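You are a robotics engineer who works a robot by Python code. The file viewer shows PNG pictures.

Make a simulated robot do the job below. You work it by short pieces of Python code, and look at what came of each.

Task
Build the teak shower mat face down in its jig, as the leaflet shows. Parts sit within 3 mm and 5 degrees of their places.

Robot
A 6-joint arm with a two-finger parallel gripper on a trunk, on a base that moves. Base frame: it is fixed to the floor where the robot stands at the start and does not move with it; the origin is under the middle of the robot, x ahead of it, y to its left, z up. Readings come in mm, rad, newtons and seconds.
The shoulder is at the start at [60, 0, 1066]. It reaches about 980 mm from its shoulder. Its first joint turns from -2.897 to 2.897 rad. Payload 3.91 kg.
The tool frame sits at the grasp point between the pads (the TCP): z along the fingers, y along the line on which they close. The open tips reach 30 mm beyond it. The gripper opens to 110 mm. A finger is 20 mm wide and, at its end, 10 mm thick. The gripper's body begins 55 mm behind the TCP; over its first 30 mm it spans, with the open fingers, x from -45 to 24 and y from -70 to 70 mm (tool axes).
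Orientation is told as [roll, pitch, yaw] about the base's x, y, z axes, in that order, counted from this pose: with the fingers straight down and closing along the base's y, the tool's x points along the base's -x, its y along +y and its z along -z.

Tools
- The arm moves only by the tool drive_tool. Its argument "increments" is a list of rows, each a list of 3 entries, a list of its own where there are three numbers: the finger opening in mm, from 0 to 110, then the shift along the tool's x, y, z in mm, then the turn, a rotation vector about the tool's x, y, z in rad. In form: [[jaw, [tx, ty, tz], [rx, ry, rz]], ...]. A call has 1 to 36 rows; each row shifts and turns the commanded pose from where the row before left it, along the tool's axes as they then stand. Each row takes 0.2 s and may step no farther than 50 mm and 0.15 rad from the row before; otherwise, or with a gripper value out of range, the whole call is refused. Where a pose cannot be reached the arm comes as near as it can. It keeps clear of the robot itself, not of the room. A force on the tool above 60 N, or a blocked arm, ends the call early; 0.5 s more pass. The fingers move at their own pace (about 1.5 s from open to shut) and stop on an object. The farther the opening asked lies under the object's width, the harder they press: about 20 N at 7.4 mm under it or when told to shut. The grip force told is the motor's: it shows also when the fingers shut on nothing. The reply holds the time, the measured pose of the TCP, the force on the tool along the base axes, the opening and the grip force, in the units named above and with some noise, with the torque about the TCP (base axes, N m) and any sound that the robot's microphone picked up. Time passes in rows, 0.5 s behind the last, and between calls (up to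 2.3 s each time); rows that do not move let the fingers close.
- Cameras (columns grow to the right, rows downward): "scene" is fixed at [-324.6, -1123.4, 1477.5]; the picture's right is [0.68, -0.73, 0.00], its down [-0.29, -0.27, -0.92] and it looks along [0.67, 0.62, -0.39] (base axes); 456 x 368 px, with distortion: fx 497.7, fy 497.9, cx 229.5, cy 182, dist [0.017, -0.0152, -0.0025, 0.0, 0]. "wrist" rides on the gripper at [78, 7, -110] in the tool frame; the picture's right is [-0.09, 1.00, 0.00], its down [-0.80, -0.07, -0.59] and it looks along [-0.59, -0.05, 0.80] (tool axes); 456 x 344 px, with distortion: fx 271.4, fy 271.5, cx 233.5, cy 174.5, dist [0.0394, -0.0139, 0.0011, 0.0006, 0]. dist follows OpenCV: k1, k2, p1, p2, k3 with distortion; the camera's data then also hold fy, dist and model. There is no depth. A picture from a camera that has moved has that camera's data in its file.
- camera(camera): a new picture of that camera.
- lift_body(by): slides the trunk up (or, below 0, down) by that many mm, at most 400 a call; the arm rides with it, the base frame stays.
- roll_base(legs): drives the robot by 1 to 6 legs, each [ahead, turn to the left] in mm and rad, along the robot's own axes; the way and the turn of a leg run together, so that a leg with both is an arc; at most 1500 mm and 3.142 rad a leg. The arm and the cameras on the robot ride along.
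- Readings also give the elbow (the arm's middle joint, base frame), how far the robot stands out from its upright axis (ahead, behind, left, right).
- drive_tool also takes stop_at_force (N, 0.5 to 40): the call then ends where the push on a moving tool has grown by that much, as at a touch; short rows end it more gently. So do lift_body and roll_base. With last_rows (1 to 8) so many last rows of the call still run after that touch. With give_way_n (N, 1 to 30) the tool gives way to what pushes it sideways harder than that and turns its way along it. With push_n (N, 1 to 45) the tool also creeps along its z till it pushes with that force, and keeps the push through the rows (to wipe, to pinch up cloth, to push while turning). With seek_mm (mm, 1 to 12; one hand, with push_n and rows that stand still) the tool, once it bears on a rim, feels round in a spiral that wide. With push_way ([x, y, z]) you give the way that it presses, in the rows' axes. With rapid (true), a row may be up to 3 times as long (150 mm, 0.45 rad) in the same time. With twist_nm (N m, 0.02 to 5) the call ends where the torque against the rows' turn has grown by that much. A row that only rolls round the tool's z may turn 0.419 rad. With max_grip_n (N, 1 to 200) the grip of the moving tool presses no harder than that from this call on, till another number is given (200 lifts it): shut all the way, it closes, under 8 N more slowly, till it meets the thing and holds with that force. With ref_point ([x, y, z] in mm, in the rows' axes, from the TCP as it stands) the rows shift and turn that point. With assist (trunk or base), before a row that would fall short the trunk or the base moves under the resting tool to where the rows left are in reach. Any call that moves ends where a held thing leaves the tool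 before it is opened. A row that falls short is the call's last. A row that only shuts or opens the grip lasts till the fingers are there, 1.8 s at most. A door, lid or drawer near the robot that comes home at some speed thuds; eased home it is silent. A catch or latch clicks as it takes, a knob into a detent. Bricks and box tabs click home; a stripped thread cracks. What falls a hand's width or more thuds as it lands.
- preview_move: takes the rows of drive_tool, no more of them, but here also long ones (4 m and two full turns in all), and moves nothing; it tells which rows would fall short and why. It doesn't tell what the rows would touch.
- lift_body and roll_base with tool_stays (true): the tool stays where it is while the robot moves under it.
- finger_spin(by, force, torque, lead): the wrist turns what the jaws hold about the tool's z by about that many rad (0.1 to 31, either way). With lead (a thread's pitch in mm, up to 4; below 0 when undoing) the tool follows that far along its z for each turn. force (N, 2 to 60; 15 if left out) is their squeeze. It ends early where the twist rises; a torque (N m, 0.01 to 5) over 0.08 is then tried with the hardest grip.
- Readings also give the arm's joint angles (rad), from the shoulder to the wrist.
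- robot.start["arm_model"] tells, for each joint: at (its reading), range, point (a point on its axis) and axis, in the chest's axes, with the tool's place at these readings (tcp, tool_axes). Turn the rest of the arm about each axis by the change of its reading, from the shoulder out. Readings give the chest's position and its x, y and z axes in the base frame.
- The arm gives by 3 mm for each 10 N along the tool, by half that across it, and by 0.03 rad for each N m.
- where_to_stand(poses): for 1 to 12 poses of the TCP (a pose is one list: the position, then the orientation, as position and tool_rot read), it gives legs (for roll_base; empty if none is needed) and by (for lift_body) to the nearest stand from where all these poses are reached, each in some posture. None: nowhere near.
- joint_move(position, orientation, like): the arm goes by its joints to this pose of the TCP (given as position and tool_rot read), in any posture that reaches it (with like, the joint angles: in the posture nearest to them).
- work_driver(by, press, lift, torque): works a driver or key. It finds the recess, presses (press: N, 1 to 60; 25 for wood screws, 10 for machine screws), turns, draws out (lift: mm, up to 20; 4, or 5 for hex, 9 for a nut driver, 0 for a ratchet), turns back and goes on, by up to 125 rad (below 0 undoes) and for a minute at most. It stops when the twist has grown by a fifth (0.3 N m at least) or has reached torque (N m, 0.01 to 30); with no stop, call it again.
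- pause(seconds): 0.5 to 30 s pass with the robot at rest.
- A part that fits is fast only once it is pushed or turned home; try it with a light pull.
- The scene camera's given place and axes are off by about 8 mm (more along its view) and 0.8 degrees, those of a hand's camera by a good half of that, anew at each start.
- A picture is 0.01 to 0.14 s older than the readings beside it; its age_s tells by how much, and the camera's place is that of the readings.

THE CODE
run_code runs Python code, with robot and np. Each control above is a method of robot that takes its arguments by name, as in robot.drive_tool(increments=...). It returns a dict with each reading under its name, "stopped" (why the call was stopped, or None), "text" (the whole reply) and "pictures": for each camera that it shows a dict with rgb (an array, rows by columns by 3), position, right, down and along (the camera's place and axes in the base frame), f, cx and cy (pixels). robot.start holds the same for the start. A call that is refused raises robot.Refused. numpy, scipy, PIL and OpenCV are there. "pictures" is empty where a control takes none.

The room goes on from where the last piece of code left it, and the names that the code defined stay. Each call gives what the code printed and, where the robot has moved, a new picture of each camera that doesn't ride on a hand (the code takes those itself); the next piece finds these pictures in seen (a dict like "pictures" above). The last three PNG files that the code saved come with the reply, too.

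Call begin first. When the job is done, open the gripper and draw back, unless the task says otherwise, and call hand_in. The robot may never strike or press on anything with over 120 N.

Request:
begin()

```text
The code runs in /workdir/runs/start0.
t: 0.0
position: [33.9, -438.7, 1134.9]
tool_rot: [0.0, 0.001, -0.001]
ft_force: [0.1, 0.3, 0.4]
wrist_torque: [-0.01, -0.01, -0.02]
width: 110.3
grip_force: 0.1
joint angles: [1.63, 0.124, 0.0, 1.876, 0.0, 1.143, -1.63]
elbow: [54.0, -88.0, 1457.6]
trunk travel left (down, up): [-491.0, 119.0]
robot x, y, heading: [-1.8, -1.1, -0.004]
stands out: [260.0, 260.0, 263.0, 508.0]
chest position: [-0.5, -0.1, 1066.7]
chest axes: [[1.0, 0.0001, 0.0001], [-0.0001, 1.0, 0.0], [-0.0001, 0.0, 1.0]]
at 0 s; pictures: scene
```

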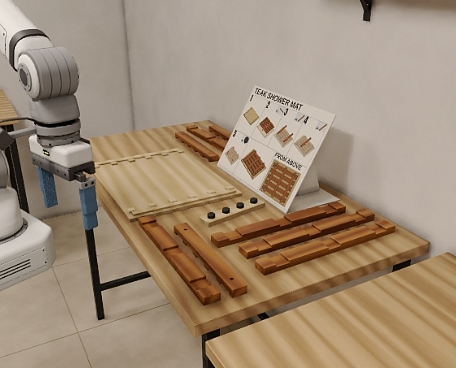

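```python
import json
print({k:v for k,v in robot.start.items() if k not in('pictures','text')})
from PIL import Image
def save(p,name,s=2):
    im=Image.fromarray(p['rgb']); im=im.resize((im.width*s,im.height*s),Image.LANCZOS); im.save(name)
r=robot.camera(camera='scene'); p=r['pictures']['scene']; print({k:v for k,v in p.items() if k!='rgb'}); save(p,'scene.png',3)
r=robot.camera(camera='wrist'); p=r['pictures']['wrist']; print({k:v for k,v in p.items() if k!='rgb'}); save(p,'wrist.png',2)
print(r['text'])
```

```text
{'stopped': None, 't': 0.0, 'position': [33.9, -438.7, 1134.9], 'tool_rot': [0.0, 0.001, -0.001], 'ft_force': [0.1, 0.3, 0.4], 'wrist_torque': [-0.01, -0.01, -0.02], 'width': 110.3, 'grip_force': 0.1, 'joint angles': [1.63, 0.124, 0.0, 1.876, 0.0, 1.143, -1.63], 'elbow': [54.0, -88.0, 1457.6], 'trunk travel left (down, up)': [-491.0, 119.0], 'robot x, y, heading': [-1.8, -1.1, -0.004], 'stands out': [260.0, 260.0, 263.0, 508.0], 'chest position': [-0.5, -0.1, 1066.7], 'chest axes': [[1.0, 0.0001, 0.0001], [-0.0001, 1.0, 0.0], [-0.0001, 0.0, 1.0]], 'arm_model': {'at': [1.62944, 0.12357, 0.0, 1.87536, 0.0, 1.14267, -1.62944], 'range': [[-2.86234, 2.86234], [-1.46608, 2.05949], [0.0, 0.0], [0.03491, 2.56563], [-2.86234, 2.86234], [-2.00713, 2.00713], [-3.00197, 3.00197]], 'point': [[60.1, 0.0, -159.9], [60.1, 0.0, 0.1], [59.2, -14.7, 119.2], [55.0, -86.6, 392.4], [47.8, -209.8, 377.7], [34.3, -438.3, 273.2], [34.3, -438.3, 203.2]], 'axis': [[-0.0001, 0.0, -1.0], [0.9983, -0.0587, -0.0001], [0.0, 0.0, 0.0], [0.9983, -0.0587, -0.0001], [-0.0534, -0.9081, -0.4152], [0.9983, -0.0587, -0.0001], [-0.0001, 0.0001, -1.0]], 'slides': [False, False, False, False, False, False, False], 'tcp': [34.3, -438.3, 68.2], 'tool_axes': [[-1.0, 0.0, 0.0001], [0.0, 1.0, 0.0001],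 [-0.0001, 0.0001, -1.0]]}}
{'position': array([ -324.6, -1123.4,  1477.5]), 'right': array([ 0.679 , -0.7342,  0.    ]), 'down': array([-0.2897, -0.2679, -0.9189]), 'along': array([ 0.6746,  0.6239, -0.3946]), 'f': 497.7, 'cx': 229.5, 'cy': 182.0, 'fy': 497.9, 'dist': array([ 0.017 , -0.0152, -0.0025,  0.    ,  0.    ]), 'model': 'radial', 'age_s': 0.028}
{'position': array([ -43.3, -431.5, 1245.1]), 'right': array([ 8.740e-02,  9.962e-01, -7.000e-04]), 'down': array([ 0.8011, -0.0698,  0.5945]), 'along': array([ 0.5922, -0.0524, -0.8041]), 'f': 271.4, 'cx': 233.5, 'cy': 174.5, 'fy': 271.5, 'dist': array([ 0.0394, -0.0139,  0.0011,  0.0006,  0.    ]), 'model': 'radial', 'age_s': 0.037}
taken
at 0 s; pictures: scene.png, wrist.png
```

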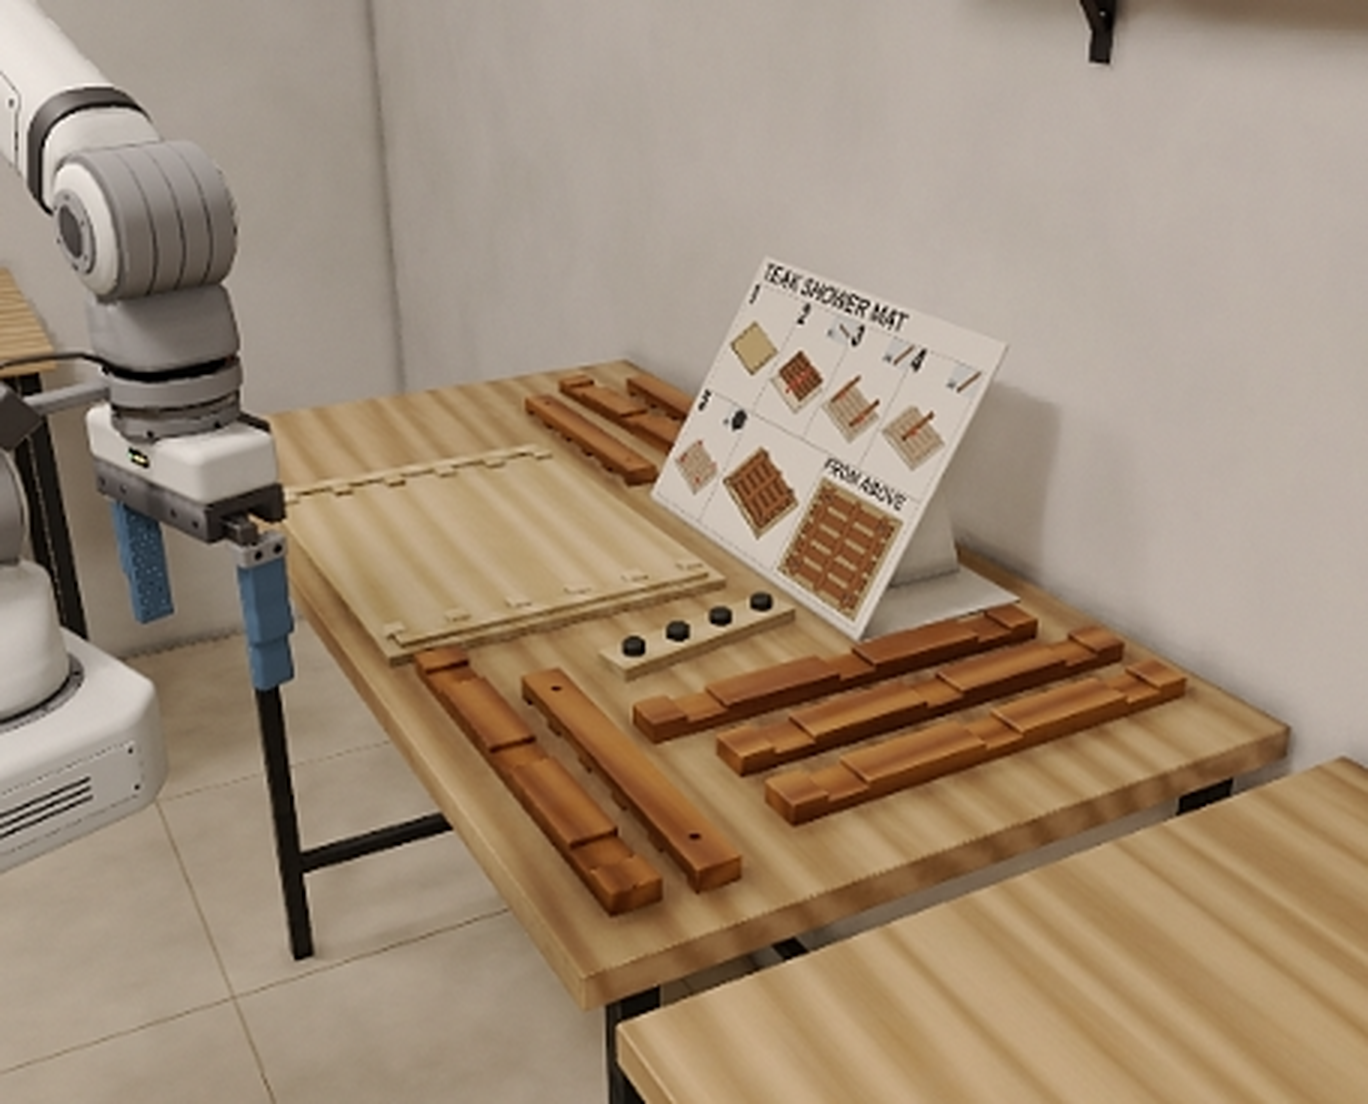

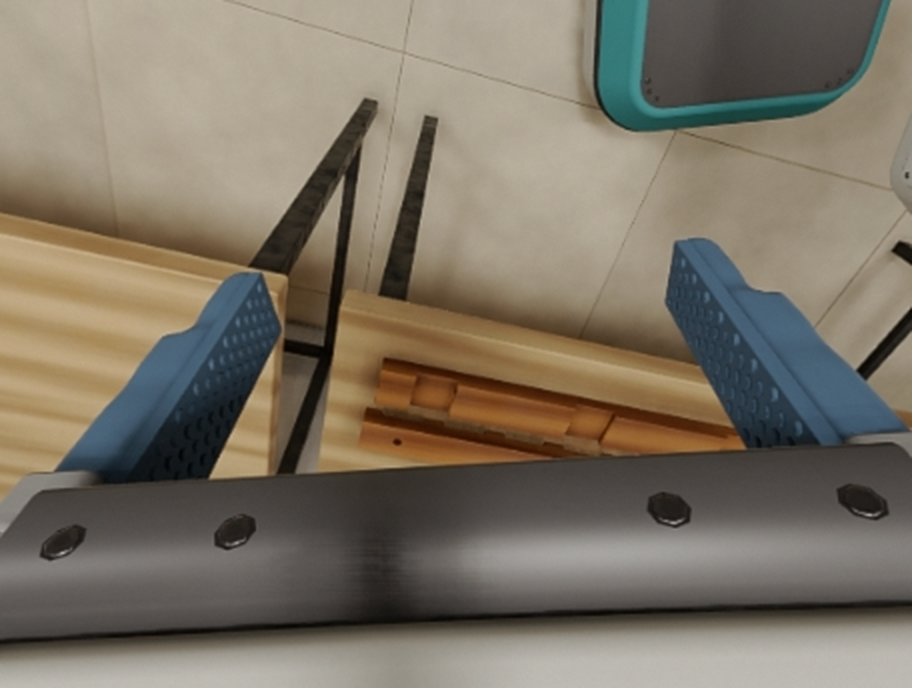

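```python
import cv2
from scipy.spatial.transform import Rotation as Rot
R0=np.diag([-1.,1,-1])
def Rof(rpy): return Rot.from_euler('xyz',rpy).as_matrix()@R0
def rpyof(R): return Rot.from_matrix(R@R0.T).as_euler('xyz')
def Kof(p): return np.array([[p['f'],0,p['cx']],[0,p['fy'],p['cy']],[0,0,1.]])
def Cof(p): return np.stack([p['right'],p['down'],p['along']],1)
def ray(p,uv):
    n=cv2.undistortPoints(np.array([[uv]],float),Kof(p),np.array(p['dist']))[0,0]
    d=Cof(p)@np.array([n[0],n[1],1.]); return np.array(p['position'],float),d/np.linalg.norm(d)
def onz(p,uv,z):
    o,d=ray(p,uv); return o+d*(z-o[2])/d[2]
def proj(p,X):
    X=np.atleast_2d(np.array(X,float)); Xc=(X-p['position'])@Cof(p)
    uv,_=cv2.projectPoints(Xc,np.zeros(3),np.zeros(3),Kof(p),np.array(p['dist'])); return uv[:,0]
def tri(obs):
    A=np.zeros((3,3));b=np.zeros(3)
    for p,uv in obs:
        o,d=ray(p,uv);M=np.eye(3)-np.outer(d,d);A+=M;b+=M@o
    X=np.linalg.solve(A,b); return X,[np.round(proj(p,X)[0]-uv,1) for p,uv in obs]
np.set_printoptions(precision=3,suppress=True,linewidth=150)
ps=robot.camera(camera='scene')['pictures']['scene']; pw=robot.camera(camera='wrist')['pictures']['wrist']
print(tri([(ps,(588/3,978/3)),(pw,(345/2,291/2))]))
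print(tri([(ps,(694/3,836/3)),(pw,(398/2,442/2))]))
X,_=tri([(ps,(588/3,978/3)),(pw,(345/2,291/2))]); z=X[2]
for n,uv in dict(c_near=(588,978),c_right=(1290,728),c_far=(625,360),jig1=(390,660),jig2=(725,580),jig3=(550,452),leafL=(653,497),leafR=(860,640),feet0=(632,655),feet3=(760,610)).items():
    print(n,onz(ps,(uv[0]/3,uv[1]/3),z))
```

```text
(array([ 187.335, -556.839,  847.252]), [array([-2.4,  2.5]), array([-0.3,  3.8])])
(array([ 324.874, -529.692,  881.351]), [array([ 0.6, -1.1]), array([ 0. , -1.4])])
c_near [ 195.413 -554.979  847.252]
c_right [ 809.968 -755.274  847.252]
c_far [1208.255  424.375  847.252]
jig1 [ 376.099 -106.242  847.252]
jig2 [ 713.785 -213.566  847.252]
jig3 [853.937 202.859 847.252]
leafL [830.462   0.845 847.252]
leafR [ 698.283 -395.332  847.252]
feet0 [ 532.338 -260.48   847.252]
feet3 [ 684.266 -285.097  847.252]
at 0 s; pictures: none, as the robot has not moved
```

```python
S={'r':robot.start,'jaw':110}
def upd(r):
    S['r']=r; return r
def pose():
    r=S['r']; return np.array(r['position'],float),Rof(r['tool_rot'])
def rows_to(P,R,jaw,P0=None,Rs=None,step=40,astep=0.12,nmin=1):
    if P0 is None: P0,Rs=pose()
    P=np.array(P,float); rv=Rot.from_matrix(Rs.T@R).as_rotvec()
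    n=max(nmin,int(np.ceil(np.linalg.norm(P-P0)/step)),int(np.ceil(np.linalg.norm(rv)/astep)))
    rows=[];Rc=Rs.copy()
    for i in range(n):
        rows.append([float(jaw),(Rc.T@((P-P0)/n)).tolist(),(rv/n).tolist()]); Rc=Rc@Rot.from_rotvec(rv/n).as_matrix()
    return rows
def brief(r):
    print('pos',r['position'],'rot',r['tool_rot'],'F',r['ft_force'],'T',r['wrist_torque'],'w',r['width'],'g',r['grip_force'],'stop',r['stopped'],'t',r['t'], {k:r[k] for k in r if 'sound' in k or 'heard' in k})
def go(P,rpy=None,jaw=None,R=None,step=40,astep=0.12,check=True,quiet=False,**kw):
    if jaw is None: jaw=S['jaw']
    S['jaw']=jaw
    if R is None: R=Rof(rpy) if rpy is not None else pose()[1]
    rows=rows_to(P,R,jaw,step=step,astep=astep)
    for i in range(0,len(rows),36):
        r=upd(robot.drive_tool(increments=rows[i:i+36],**kw))
        if r['stopped']: break
    if not quiet or r['stopped']: brief(r)
    return r
def prev(P,rpy):
    rows=rows_to(P,Rof(rpy),S['jaw'],step=100,astep=0.3); r=robot.preview_move(increments=rows); print(r['text']); return r
PICS={}
def snap(name,s=2,cam='wrist'):
    p=robot.camera(camera=cam)['pictures'][cam]; p=dict(p); p['tcp']=pose(); PICS[name]=p; save(p,name+'.png',s); return p
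prev([400,-120,1250],[0,0.3,-0.31])
```

```text
every row is in reach
at 0 s; pictures: scene
```

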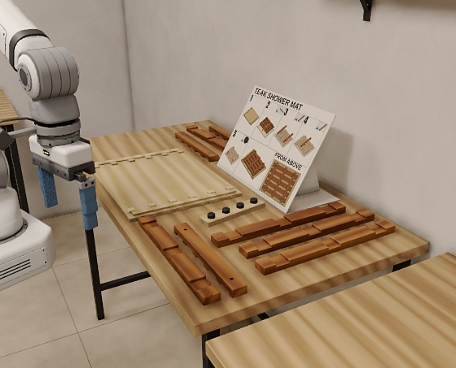

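```python
go([330,-380,1220],[0,0,-0.31]); p=snap('a1')
go([430,-120,1230],[0,0,-0.31]); p=snap('a2'); print(S['r']['text'])
```

```text
pos [334.2, -375.9, 1217.3] rot [-0.002, 0.001, -0.312] F [-0.5, 1.3, -0.1] T [-0.01, -0.03, -0.02] w 110.3 g 0.0 stop None t 2.1 {}
pos [422.5, -121.0, 1232.1] rot [-0.004, 0.0, -0.312] F [-0.1, 0.1, 0.1] T [0.02, 0.0, -0.01] w 110.3 g 0.0 stop None t 4.0 {}
t: 4.0
position: [422.5, -121.0, 1232.1]
tool_rot: [-0.004, 0.0, -0.312]
ft_force: [-0.1, 0.1, 0.1]
wrist_torque: [0.02, 0.0, -0.01]
width: 110.3
grip_force: 0.0
joint angles: [0.319, -0.066, 0.0, 1.82, -0.003, 1.388, -0.009]
elbow: [71.3, -3.8, 1468.3]
joints allow a turn about the tool's z of: [2.967, -2.967]
trunk travel left (down, up): [-491.0, 119.0]
robot x, y, heading: [-1.8, -1.1, -0.004]
stands out: [472.0, 260.0, 263.0, 263.0]
chest position: [-0.5, -0.3, 1066.7]
chest axes: [[1.0, 0.0001, 0.0001], [-0.0001, 1.0, 0.0002], [-0.0001, -0.0002, 1.0]]
at 4 s; pictures: scene, a1.png, a2.png
```

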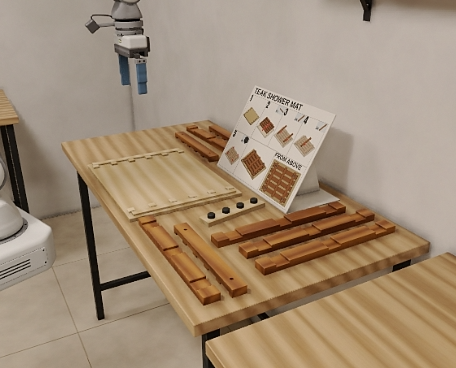

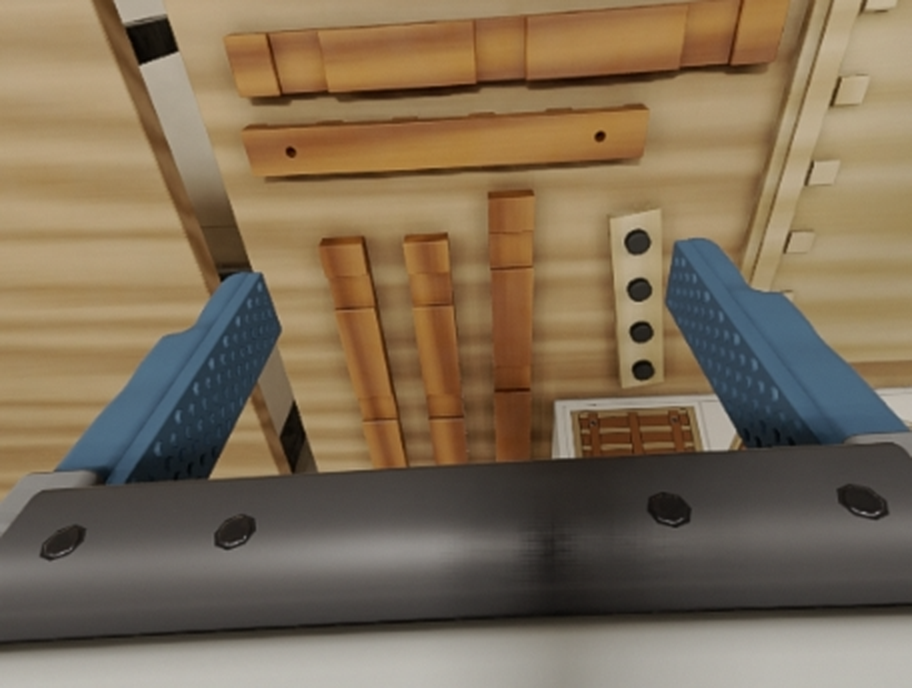

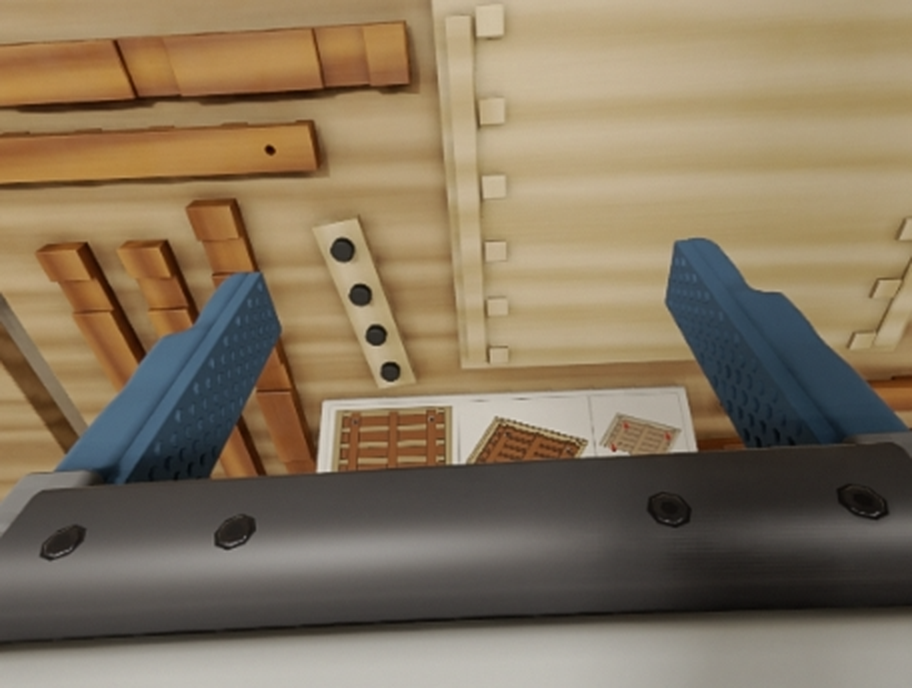

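```python
r=upd(robot.pause(seconds=0.5)); brief(r)
a1,a2=PICS['a1'],PICS['a2']
print(tri([(ps,(860/3,640/3)),(a2,(323/2,401/2)),(a1,(555/2,401/2))]))
print(tri([(ps,(653/3,497/3)),(a2,(684/2,388/2))]))
print(tri([(ps,(556/3,688/3)),(a2,(270/2,150/2)),(a1,(600/2,136/2))]))
print(tri([(a2,(270/2,150/2)),(a1,(600/2,136/2))]))
print(tri([(a2,(343/2,249/2)),(a1,(637/2,241/2))]))
```

```text
pos [423.2, -120.7, 1232.4] rot [0.0, 0.0, -0.312] F [0.1, -0.3, 0.4] T [0.03, 0.02, -0.02] w 110.3 g 0.2 stop None t 4.5 {}
(array([ 677.873, -414.841,  865.607]), [array([ 1.6, -1.3]), array([-0.2, -1.2]), array([ 0.5, -1.2])])
(array([816.753, -20.109, 862.209]), [array([ 1.6, -1.5]), array([ 0.1, -3.2])])
(array([ 412.054, -297.164,  876.975]), [array([ 1.8, -0.7]), array([ 0.1, -1.7]), array([ 0.3, -1.5])])
(array([ 413.895, -298.35 ,  878.078]), [array([-0. , -0.1]), array([0. , 0.1])])
(array([ 516.751, -290.274,  874.564]), [array([-0. , -0.1]), array([0. , 0.1])])
at 4 s; pictures: scene
```

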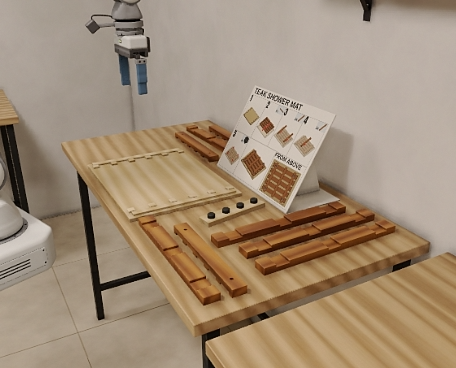

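```python
YAW=-0.335
u=np.array([np.cos(YAW),np.sin(YAW),0]); v=np.array([-np.sin(YAW),np.cos(YAW),0]); ez=np.array([0,0,1.])
mid=np.array([747,-217,863.])
P=mid-u*135+ez*235
print(P)
prev(P,[0,-0.6,YAW])
go(P,[0,-0.6,YAW]); brief(upd(robot.pause(seconds=0.5)))
p=snap('l1',3)
```

```text
[ 619.505 -172.616 1098.   ]
every row is in reach
pos [623.7, -171.6, 1098.5] rot [0.006, -0.6, -0.332] F [-0.3, -0.2, -0.4] T [0.02, 0.01, -0.03] w 110.3 g 0.1 stop None t 6.4 {}
pos [624.1, -171.8, 1098.2] rot [0.006, -0.603, -0.33] F [-0.7, 0.1, 0.1] T [-0.01, 0.0, 0.0] w 110.3 g 0.1 stop None t 6.9 {}
at 7 s; pictures: scene, l1.png
```

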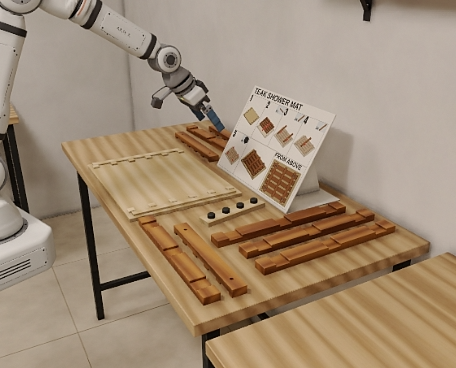

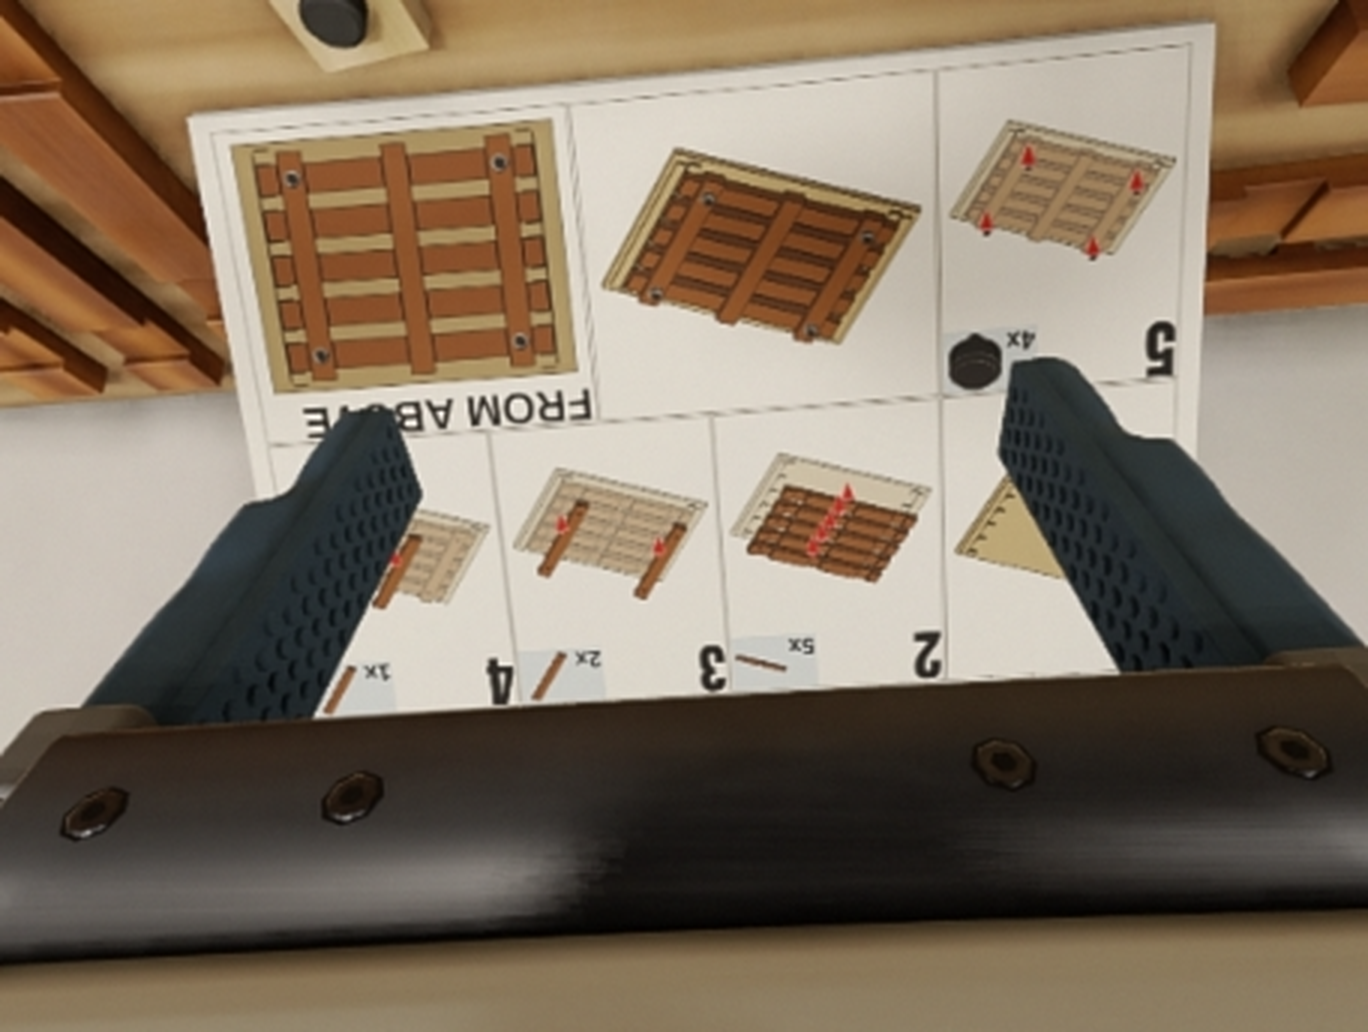

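```python
l1=PICS['l1']
A,e=tri([(l1,(190/3,117/3)),(a2,(323/2,401/2)),(a1,(555/2,401/2))]);print(A,e)
B,e=tri([(l1,(1214/3,24/3)),(a2,(684/2,388/2)),(ps,(653/3,497/3))]);print(B,e)
C,e=tri([(l1,(1160/3,348/3)),(ps,(704/3,400/3))]);print(C,e)
D,e=tri([(l1,(712/3,667/3)),(ps,(857/3,336/3))]);print(D,e)
D2,e=tri([(l1,(927/3,653/3)),(ps,(804/3,314/3))]);print(D2,e)
for X in (A,B,C,D,D2): print((X-mid)@u,(X-mid)@v,X[2])
```

```text
[ 683.464 -417.716  860.132] [array([0.4, 3.2]), array([ 0.5, -0.8]), array([-0.2, -0.7])]
[817.164 -20.102 862.43 ] [array([ 0.1, -0.8]), array([ 0.2, -3. ]), array([ 1.7, -1.6])]
[853.602 -58.647 974.88 ] [array([-0.2, -2.5]), array([ 0.3, -0.9])]
[ 853.024 -262.675 1084.019] [array([-0.3, -1.1]), array([ 0. , -0.5])]
[ 883.006 -171.135 1084.36 ] [array([-0.3, -0.9]), array([-0. , -0.4])]
5.985075497911249 -210.44713564134142 860.1324000439831
1.5296766664294428 209.02022758324094 862.4303953592247
48.61430219052722 184.59754802852947 974.8795842509983
115.14711631298921 -8.278233871983536 1084.0193481655267
113.36687420299685 88.02972653875942 1084.3598671755742
at 7 s; pictures: none, as the robot has not moved
```

```python
CAMP=np.array([78,7,-110.])
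def lf(vv,z): return mid+u*(0.51*(z-863)+3)+v*vv+ez*(z-863)
nl=(-u+0.51*ez);nl/=np.linalg.norm(nl)
def lookpose(T,d,rpy,px=(233,85)):
    R=Rof(rpy); p=PICS['a1']; Ct=p['tcp'][1].T@Cof(p)
    n=np.array([(px[0]-p['cx'])/p['f'],(px[1]-p['cy'])/p['f'],1]); n/=np.linalg.norm(n)
    cam=T-R@Ct@n*d; return cam-R@CAMP
def rot180(name,s=3):
    im=Image.fromarray(PICS[name]['rgb'][:240]).rotate(180); im.resize((im.width*s,im.height*s),Image.LANCZOS).save(name+'.png')
for nm,T in (('l2',lf(-70,935)),('l3',lf(-60,1040)),('l4',lf(90,1030))):
    rpy=[0,-0.6,YAW]; P=lookpose(T,200,rpy); tip=P+Rof(rpy)[:,2]*30
    print(P,'clear',(tip-lf(0,900))@nl)
    assert (tip-lf(0,900))@nl>40
    go(P,rpy); snap(nm); rot180(nm)
```

```text
[ 730.786 -286.593 1009.909] clear 36.33666022277267
Traceback (most recent call last):
  File "code8", line 13, in <module>
    assert (tip-lf(0,900))@nl>40
           ^^^^^^^^^^^^^^^^^^^^^
AssertionError
at 7 s; pictures: none, as the robot has not moved
```

```python
for nm,T in (('l2',lf(-70,935)),('l3',lf(-60,1040)),('l4',lf(90,1030))):
    rpy=[0,-0.6,YAW]; P=lookpose(T,212,rpy); tip=P+Rof(rpy)[:,2]*30
    print(P,'clear',(tip-lf(0,900))@nl)
    assert (tip-lf(0,900))@nl>40
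    go(P,rpy); snap(nm); rot180(nm)
```

```text
[ 721.914 -283.127 1017.208] clear 48.13219618289326
pos [716.5, -285.3, 1019.2] rot [-0.007, -0.596, -0.33] F [0.4, 1.0, 0.0] T [0.01, 0.0, 0.07] w 110.3 g 0.0 stop None t 8.3 {}
[ 775.775 -291.288 1122.208] clear 48.13219618289316
pos [779.9, -290.5, 1121.4] rot [0.004, -0.599, -0.336] F [-0.3, 0.0, -0.4] T [0.03, -0.05, -0.02] w 110.3 g 0.0 stop None t 9.4 {}
[ 820.273 -147.95  1112.208] clear 48.13219618289322
pos [817.7, -149.3, 1114.7] rot [0.0, -0.601, -0.338] F [0.1, -0.5, 0.3] T [0.04, -0.06, 0.02] w 110.3 g 0.1 stop None t 10.6 {}
at 11 s; pictures: scene, l2.png, l3.png, l4.png
```

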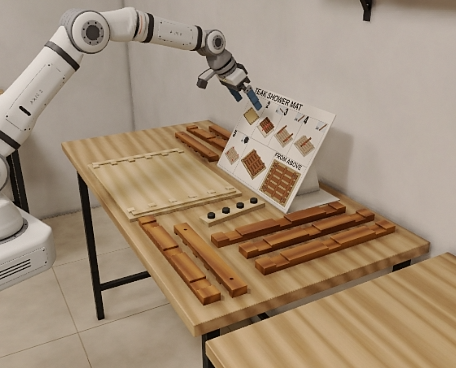

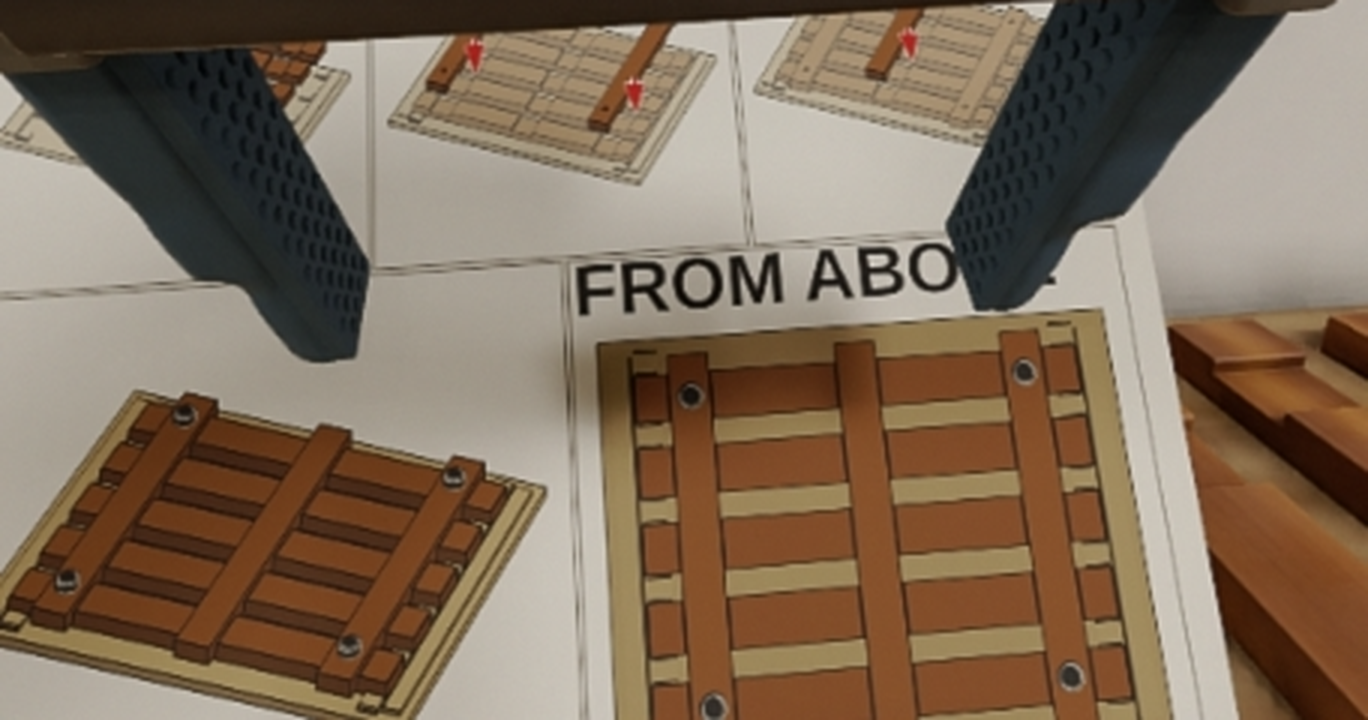

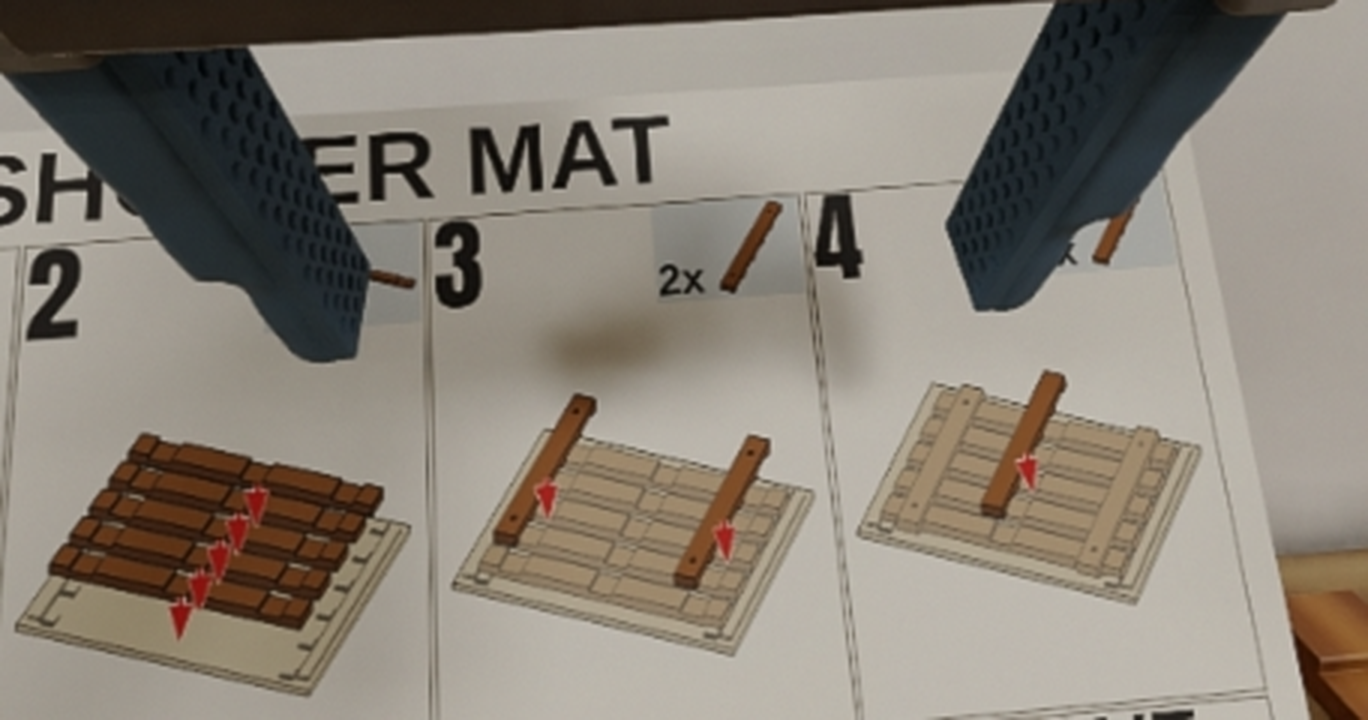

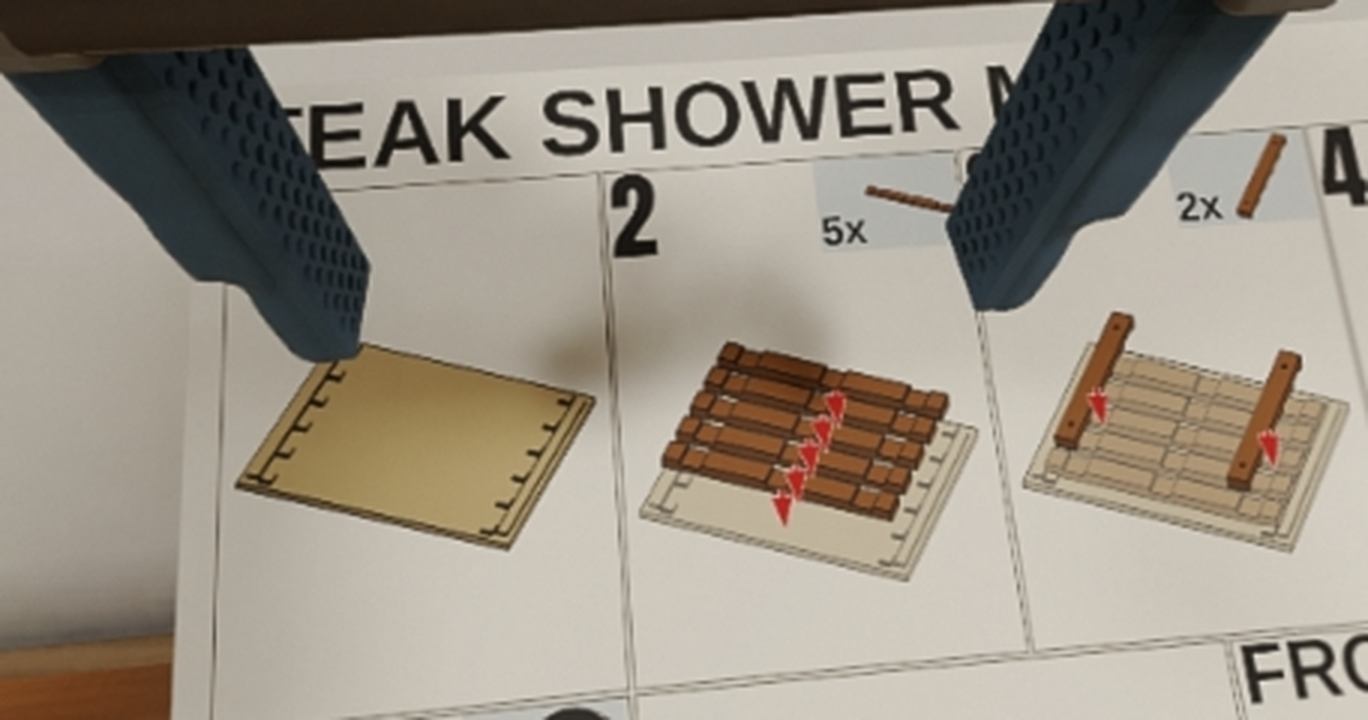

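```python
go([700,-100,1200],[0,-0.3,YAW])
go([640,60,1230],[0,0.25,YAW]); snap('b1',2)
go([760,270,1200],[0,0.1,YAW]); snap('b2',2)
print(S['r']['text'])
```

```text
pos [701.0, -98.7, 1196.2] rot [0.0, -0.31, -0.339] F [-0.3, 0.5, -0.3] T [0.01, 0.0, 0.02] w 110.3 g 0.1 stop None t 11.8 {}
pos [640.0, 58.3, 1232.7] rot [-0.006, 0.253, -0.33] F [0.2, -0.3, 0.3] T [-0.02, -0.03, 0.01] w 110.3 g 0.0 stop None t 13.2 {}
pos [695.1, 155.1, 1218.5] rot [0.007, 0.185, -0.333] F [0.4, -0.1, 1.0] T [0.05, -0.03, 0.02] w 110.3 g 0.1 stop None t 14.5 {}
t: 14.5
position: [695.1, 155.1, 1218.5]
tool_rot: [0.007, 0.185, -0.333]
ft_force: [0.4, -0.1, 1.0]
wrist_torque: [0.05, -0.03, 0.02]
width: 110.3
grip_force: 0.1
joint angles: [-0.208, 0.913, 0.0, 0.379, 0.112, 2.004, 0.581]
elbow: [393.0, 71.8, 1280.1]
out of reach, approached as far as the arm can: row 4 (row 4: joint 5 at its end (1 is at the shoulder); short by 30.0 mm and 0.017 rad)
joints allow a turn about the tool's z of: [2.269, -3.491]
trunk travel left (down, up): [-491.0, 119.0]
robot x, y, heading: [-1.8, -1.1, -0.004]
stands out: [783.0, 260.0, 263.0, 263.0]
chest position: [1.2, 0.3, 1066.0]
chest axes: [[1.0, 0.0001, -0.0003], [-0.0001, 1.0, 0.0001], [0.0003, -0.0001, 1.0]]
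at 15 s; pictures: scene, b1.png, b2.png
```

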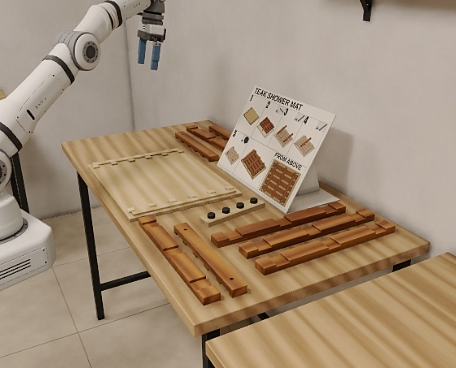

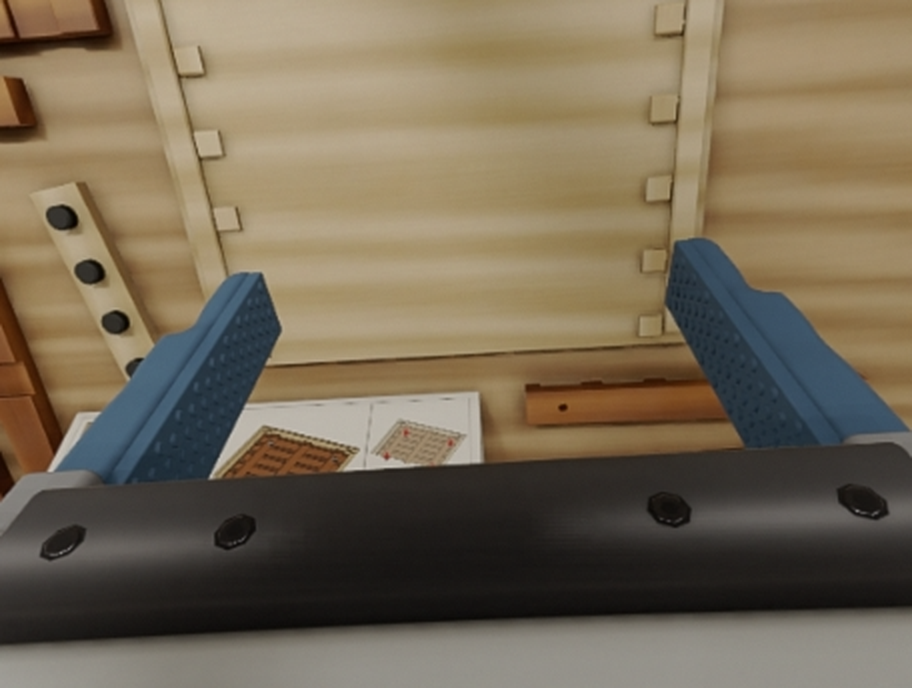

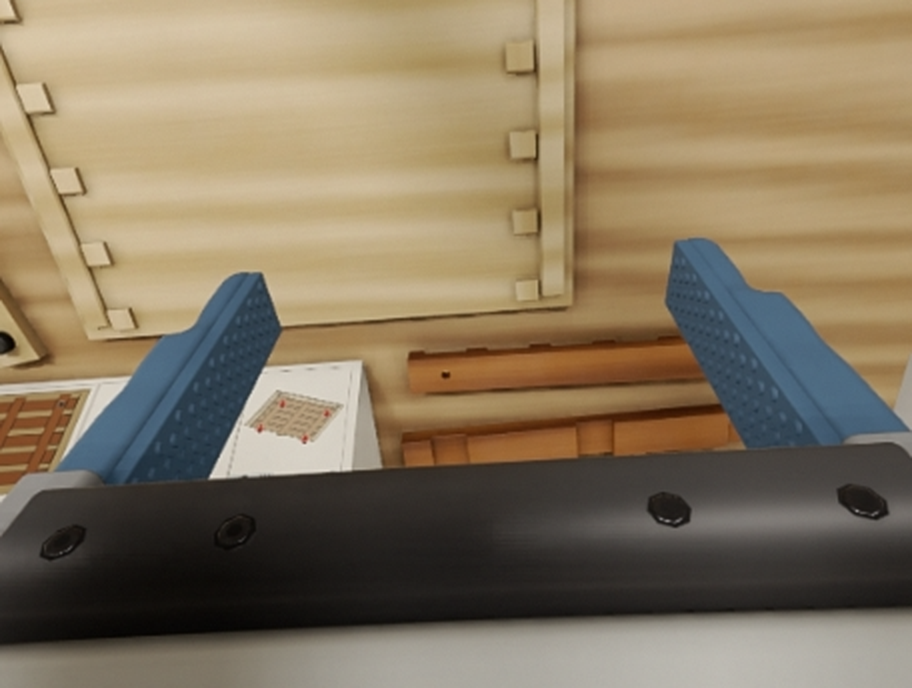

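```python
go([800,220,1170],[0,-0.25,YAW]); snap('b3',2)
print(S['r']['text'])
print(robot.where_to_stand(poses=[[1100,130,880,0,0,YAW],[1100,130,1000,0,0,YAW],[420,50,880,0,0,YAW],[420,50,1000,0,0,YAW]])['text'])
```

```text
pos [718.6, 169.8, 1206.5] rot [0.006, 0.074, -0.335] F [0.2, 0.6, 0.6] T [-0.04, 0.0, -0.03] w 110.3 g 0.1 stop None t 15.6 {}
t: 15.6
position: [718.6, 169.8, 1206.5]
tool_rot: [0.006, 0.074, -0.335]
ft_force: [0.2, 0.6, 0.6]
wrist_torque: [-0.04, 0.0, -0.03]
width: 110.3
grip_force: 0.1
joint angles: [-0.239, 1.019, 0.0, 0.182, 0.051, 2.0, 0.593]
elbow: [408.5, 85.2, 1241.8]
out of reach, approached as far as the arm can: row 2 (row 2: joint 5 at its end (1 is at the shoulder); short by 35.0 mm and 0.105 rad)
joints allow a turn about the tool's z of: [2.269, -3.491]
trunk travel left (down, up): [-491.0, 119.0]
robot x, y, heading: [-1.8, -1.1, -0.004]
stands out: [782.0, 260.0, 263.0, 263.0]
chest position: [-1.1, 0.6, 1065.4]
chest axes: [[1.0, 0.0001, 0.0001], [-0.0001, 1.0, 0.0001], [-0.0001, -0.0001, 1.0]]
legs: [[0.0, 0.518], [604.7, 0.0], [0.0, -0.78]]
by: -200.0
at 16 s; pictures: scene, b3.png
```

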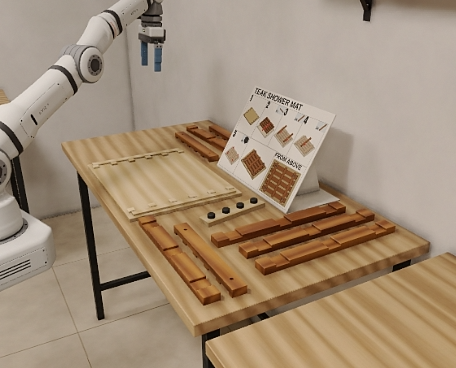

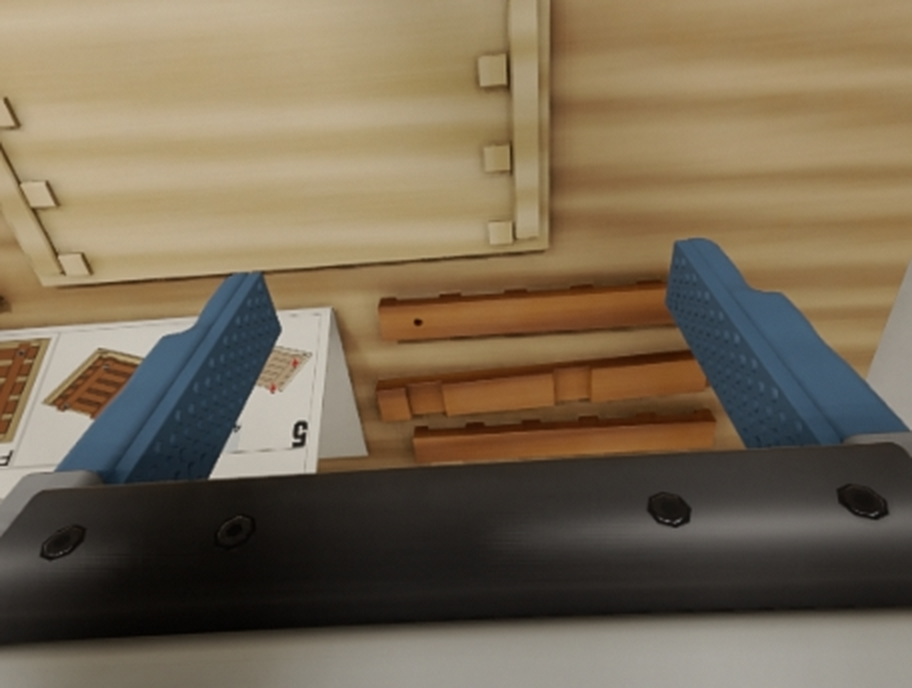

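```python
go([600,100,1150],[0,0,YAW])
def uv(X): return np.array([X@u,X@v,X[2]])
def W(a,b,z): return u*a+v*b+ez*z
b3,b2,b1=PICS['b3'],PICS['b2'],PICS['b1']
def q(p,pts,z,s=2):
    for n,x in pts.items(): print(n,uv(onz(p,(x[0]/s,x[1]/s),z)).round(0))
q(b3,dict(r2a=(380,322),r2hole=(418,322),s5a=(379,404),s5mid=(573,386),r3a=(415,447),r3b=(714,432)),877)
q(b3,dict(jigFL=(548,246),jigFR=(42,284)),860)
q(a1,dict(s1a=(232,66),s1b=(780,30),r1a=(248,152),r1b=(646,132),s2=(511,195),s3=(426,238),s4=(342,242),f0=(637,241),f3=(643,369)),877)
q(ps,dict(s2f=(1020,612),s3f=(1105,635),s4f=(1168,668)),877,3)
q(ps,dict(near=(588,978),right=(1290,728),far=(625,360),nl=(62*3,143*3)),850,3)
q(ps,dict(legR=(212*3,400*3),legL=(301,955),base=(160,790)),0,3)
```

```text
pos [600.1, 102.2, 1150.8] rot [-0.005, 0.006, -0.336] F [-1.1, 0.6, -0.5] T [-0.02, 0.01, -0.01] w 110.3 g 0.2 stop None t 17.3 {}
r2a [796. 297. 877.]
r2hole [800. 333. 877.]
s5a [893. 279. 877.]
s5mid [887. 479. 877.]
r3a [955. 308. 877.]
r3b [960. 629. 877.]
jigFL [742. 457. 860.]
jigFR [739. -10. 860.]
s1a [ 422. -421.  877.]
s1b [426. -25. 877.]
r1a [ 484. -428.  877.]
r1b [ 489. -110.  877.]
s2 [ 532. -217.  877.]
s3 [ 567. -293.  877.]
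s4 [ 566. -369.  877.]
f0 [ 582. -105.  877.]
f3 [730. -81. 877.]
s2f [ 918. -214.  877.]
s3f [ 954. -287.  877.]
s4f [ 957. -360.  877.]
near [ 366. -463.  850.]
right [1009. -450.  850.]
far [997. 789. 850.]
nl [354. 767. 850.]
legR [655.  83.  -0.]
legL [411. 747.   0.]
base [ 306. 1328.    0.]
at 17 s; pictures: scene
```

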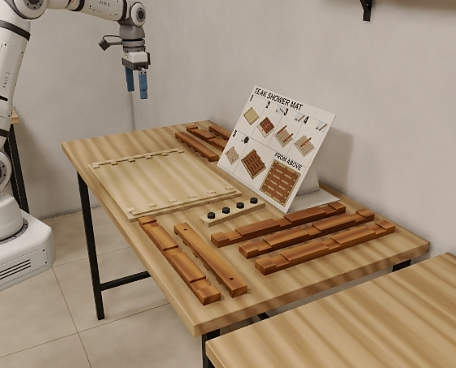

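```python
H1=np.array([413.9,-298.3,878.])
def settle(t=0.5):
    return upd(robot.pause(seconds=t))
def grab(name):
    r=robot.camera(camera='wrist'); p=dict(r['pictures']['wrist']); p['tcp']=pose(); PICS[name]=p; return p
views=[(0,0,0,260,(233,100)),(0,0.3,0,220,(120,40)),(0.2,0.1,0,300,(380,60)),(0,0,0.8,240,(233,170)),(0,0.2,1.57,240,(300,50)),(0,0,1.57,210,(200,120)),(-0.2,0,2.2,280,(150,70)),
       (0,0,0.8,330,(90,60))]
plan=[]
for ro,pi,ya,d,px in views:
    rpy=[ro,pi,YAW+ya]; P=lookpose(H1,d,rpy,px); print(uv(P).round(0),rpy); plan.append((P,rpy))
```

```text
[ 474. -144. 1011.] [0, 0, -0.335]
[563. -72. 952.] [0, 0.3, -0.335]
[ 505. -307.  999.] [0.2, 0.1, -0.335]
[ 442. -185.  963.] [0, 0, 0.465]
[544. -97. 990.] [0, 0.2, 1.235]
[ 463. -154.  957.] [0, 0, 1.235]
[ 396. -196. 1009.] [-0.2, 0, 1.8650000000000002]
[ 401.  -31. 1056.] [0, 0, 0.465]
at 17 s; pictures: none, as the robot has not moved
```

```python
go(W(500,0,1080),[0,0,YAW])
CAL=[]
for i,(P,rpy) in enumerate(plan):
    r=go(P,rpy,quiet=True); r=settle(); print(i,np.array(r['position'])-P,np.array(r['tool_rot'])-rpy,r['joint angles'],'short' in r['text']); CAL.append(grab('c%d'%i))
def sheet(ps_,name,cols=3,s=1):
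    ims=[p['rgb'][:250] for p in ps_]
    while len(ims)%cols: ims.append(np.zeros_like(ims[0]))
    im=np.vstack([np.hstack(ims[i:i+cols]) for i in range(0,len(ims),cols)])
    im=Image.fromarray(im); im.resize((im.width*s,im.height*s),Image.LANCZOS).save(name)
sheet(CAL,'sheet.png')
```

```text
pos [469.0, -164.8, 1083.1] rot [0.007, -0.004, -0.335] F [0.7, 0.2, -0.5] T [-0.02, 0.01, -0.01] w 110.3 g 0.1 stop None t 19.4 {}
0 [ 0.417 -0.828 -1.943] [0.001 0.    0.001] [0.707, 0.293, 0.0, 2.023, -0.002, 0.827, -0.374] False
1 [ 5.08  -1.127 -3.814] [-0.004 -0.002  0.001] [0.494, 0.658, 0.0, 1.625, -0.056, 1.154, -0.129] False
2 [-2.456  1.583  5.364] [ 0.001  0.003 -0.005] [1.002, 0.613, 0.0, 1.524, 0.101, 1.21, -0.698] False
3 [-2.144 -1.549 -0.349] [-0.004  0.002  0.004] [0.827, 0.347, 0.0, 2.105, -0.003, 0.686, -1.293] False
4 [-0.558  0.981 -1.962] [-0.003 -0.002 -0.005] [0.489, 0.419, 0.0, 1.908, -0.272, 0.803, -1.531] False
5 [ 2.153 -0.477  0.645] [0.003 0.002 0.005] [0.737, 0.372, 0.0, 2.082, -0.005, 0.689, -1.97] False
6 [ 4.495  0.693 -1.636] [ 0.018 -0.001 -0.032] [0.981, 0.183, 0.0, 2.199, 0.267, 0.719, -3.014] False
7 [-1.349  0.049 -1.246] [ 0.002 -0.002  0.   ] [0.48, -0.003, 0.0, 2.258, 0.003, 0.887, -0.946] False
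at 37 s; pictures: scene, sheet.png
```

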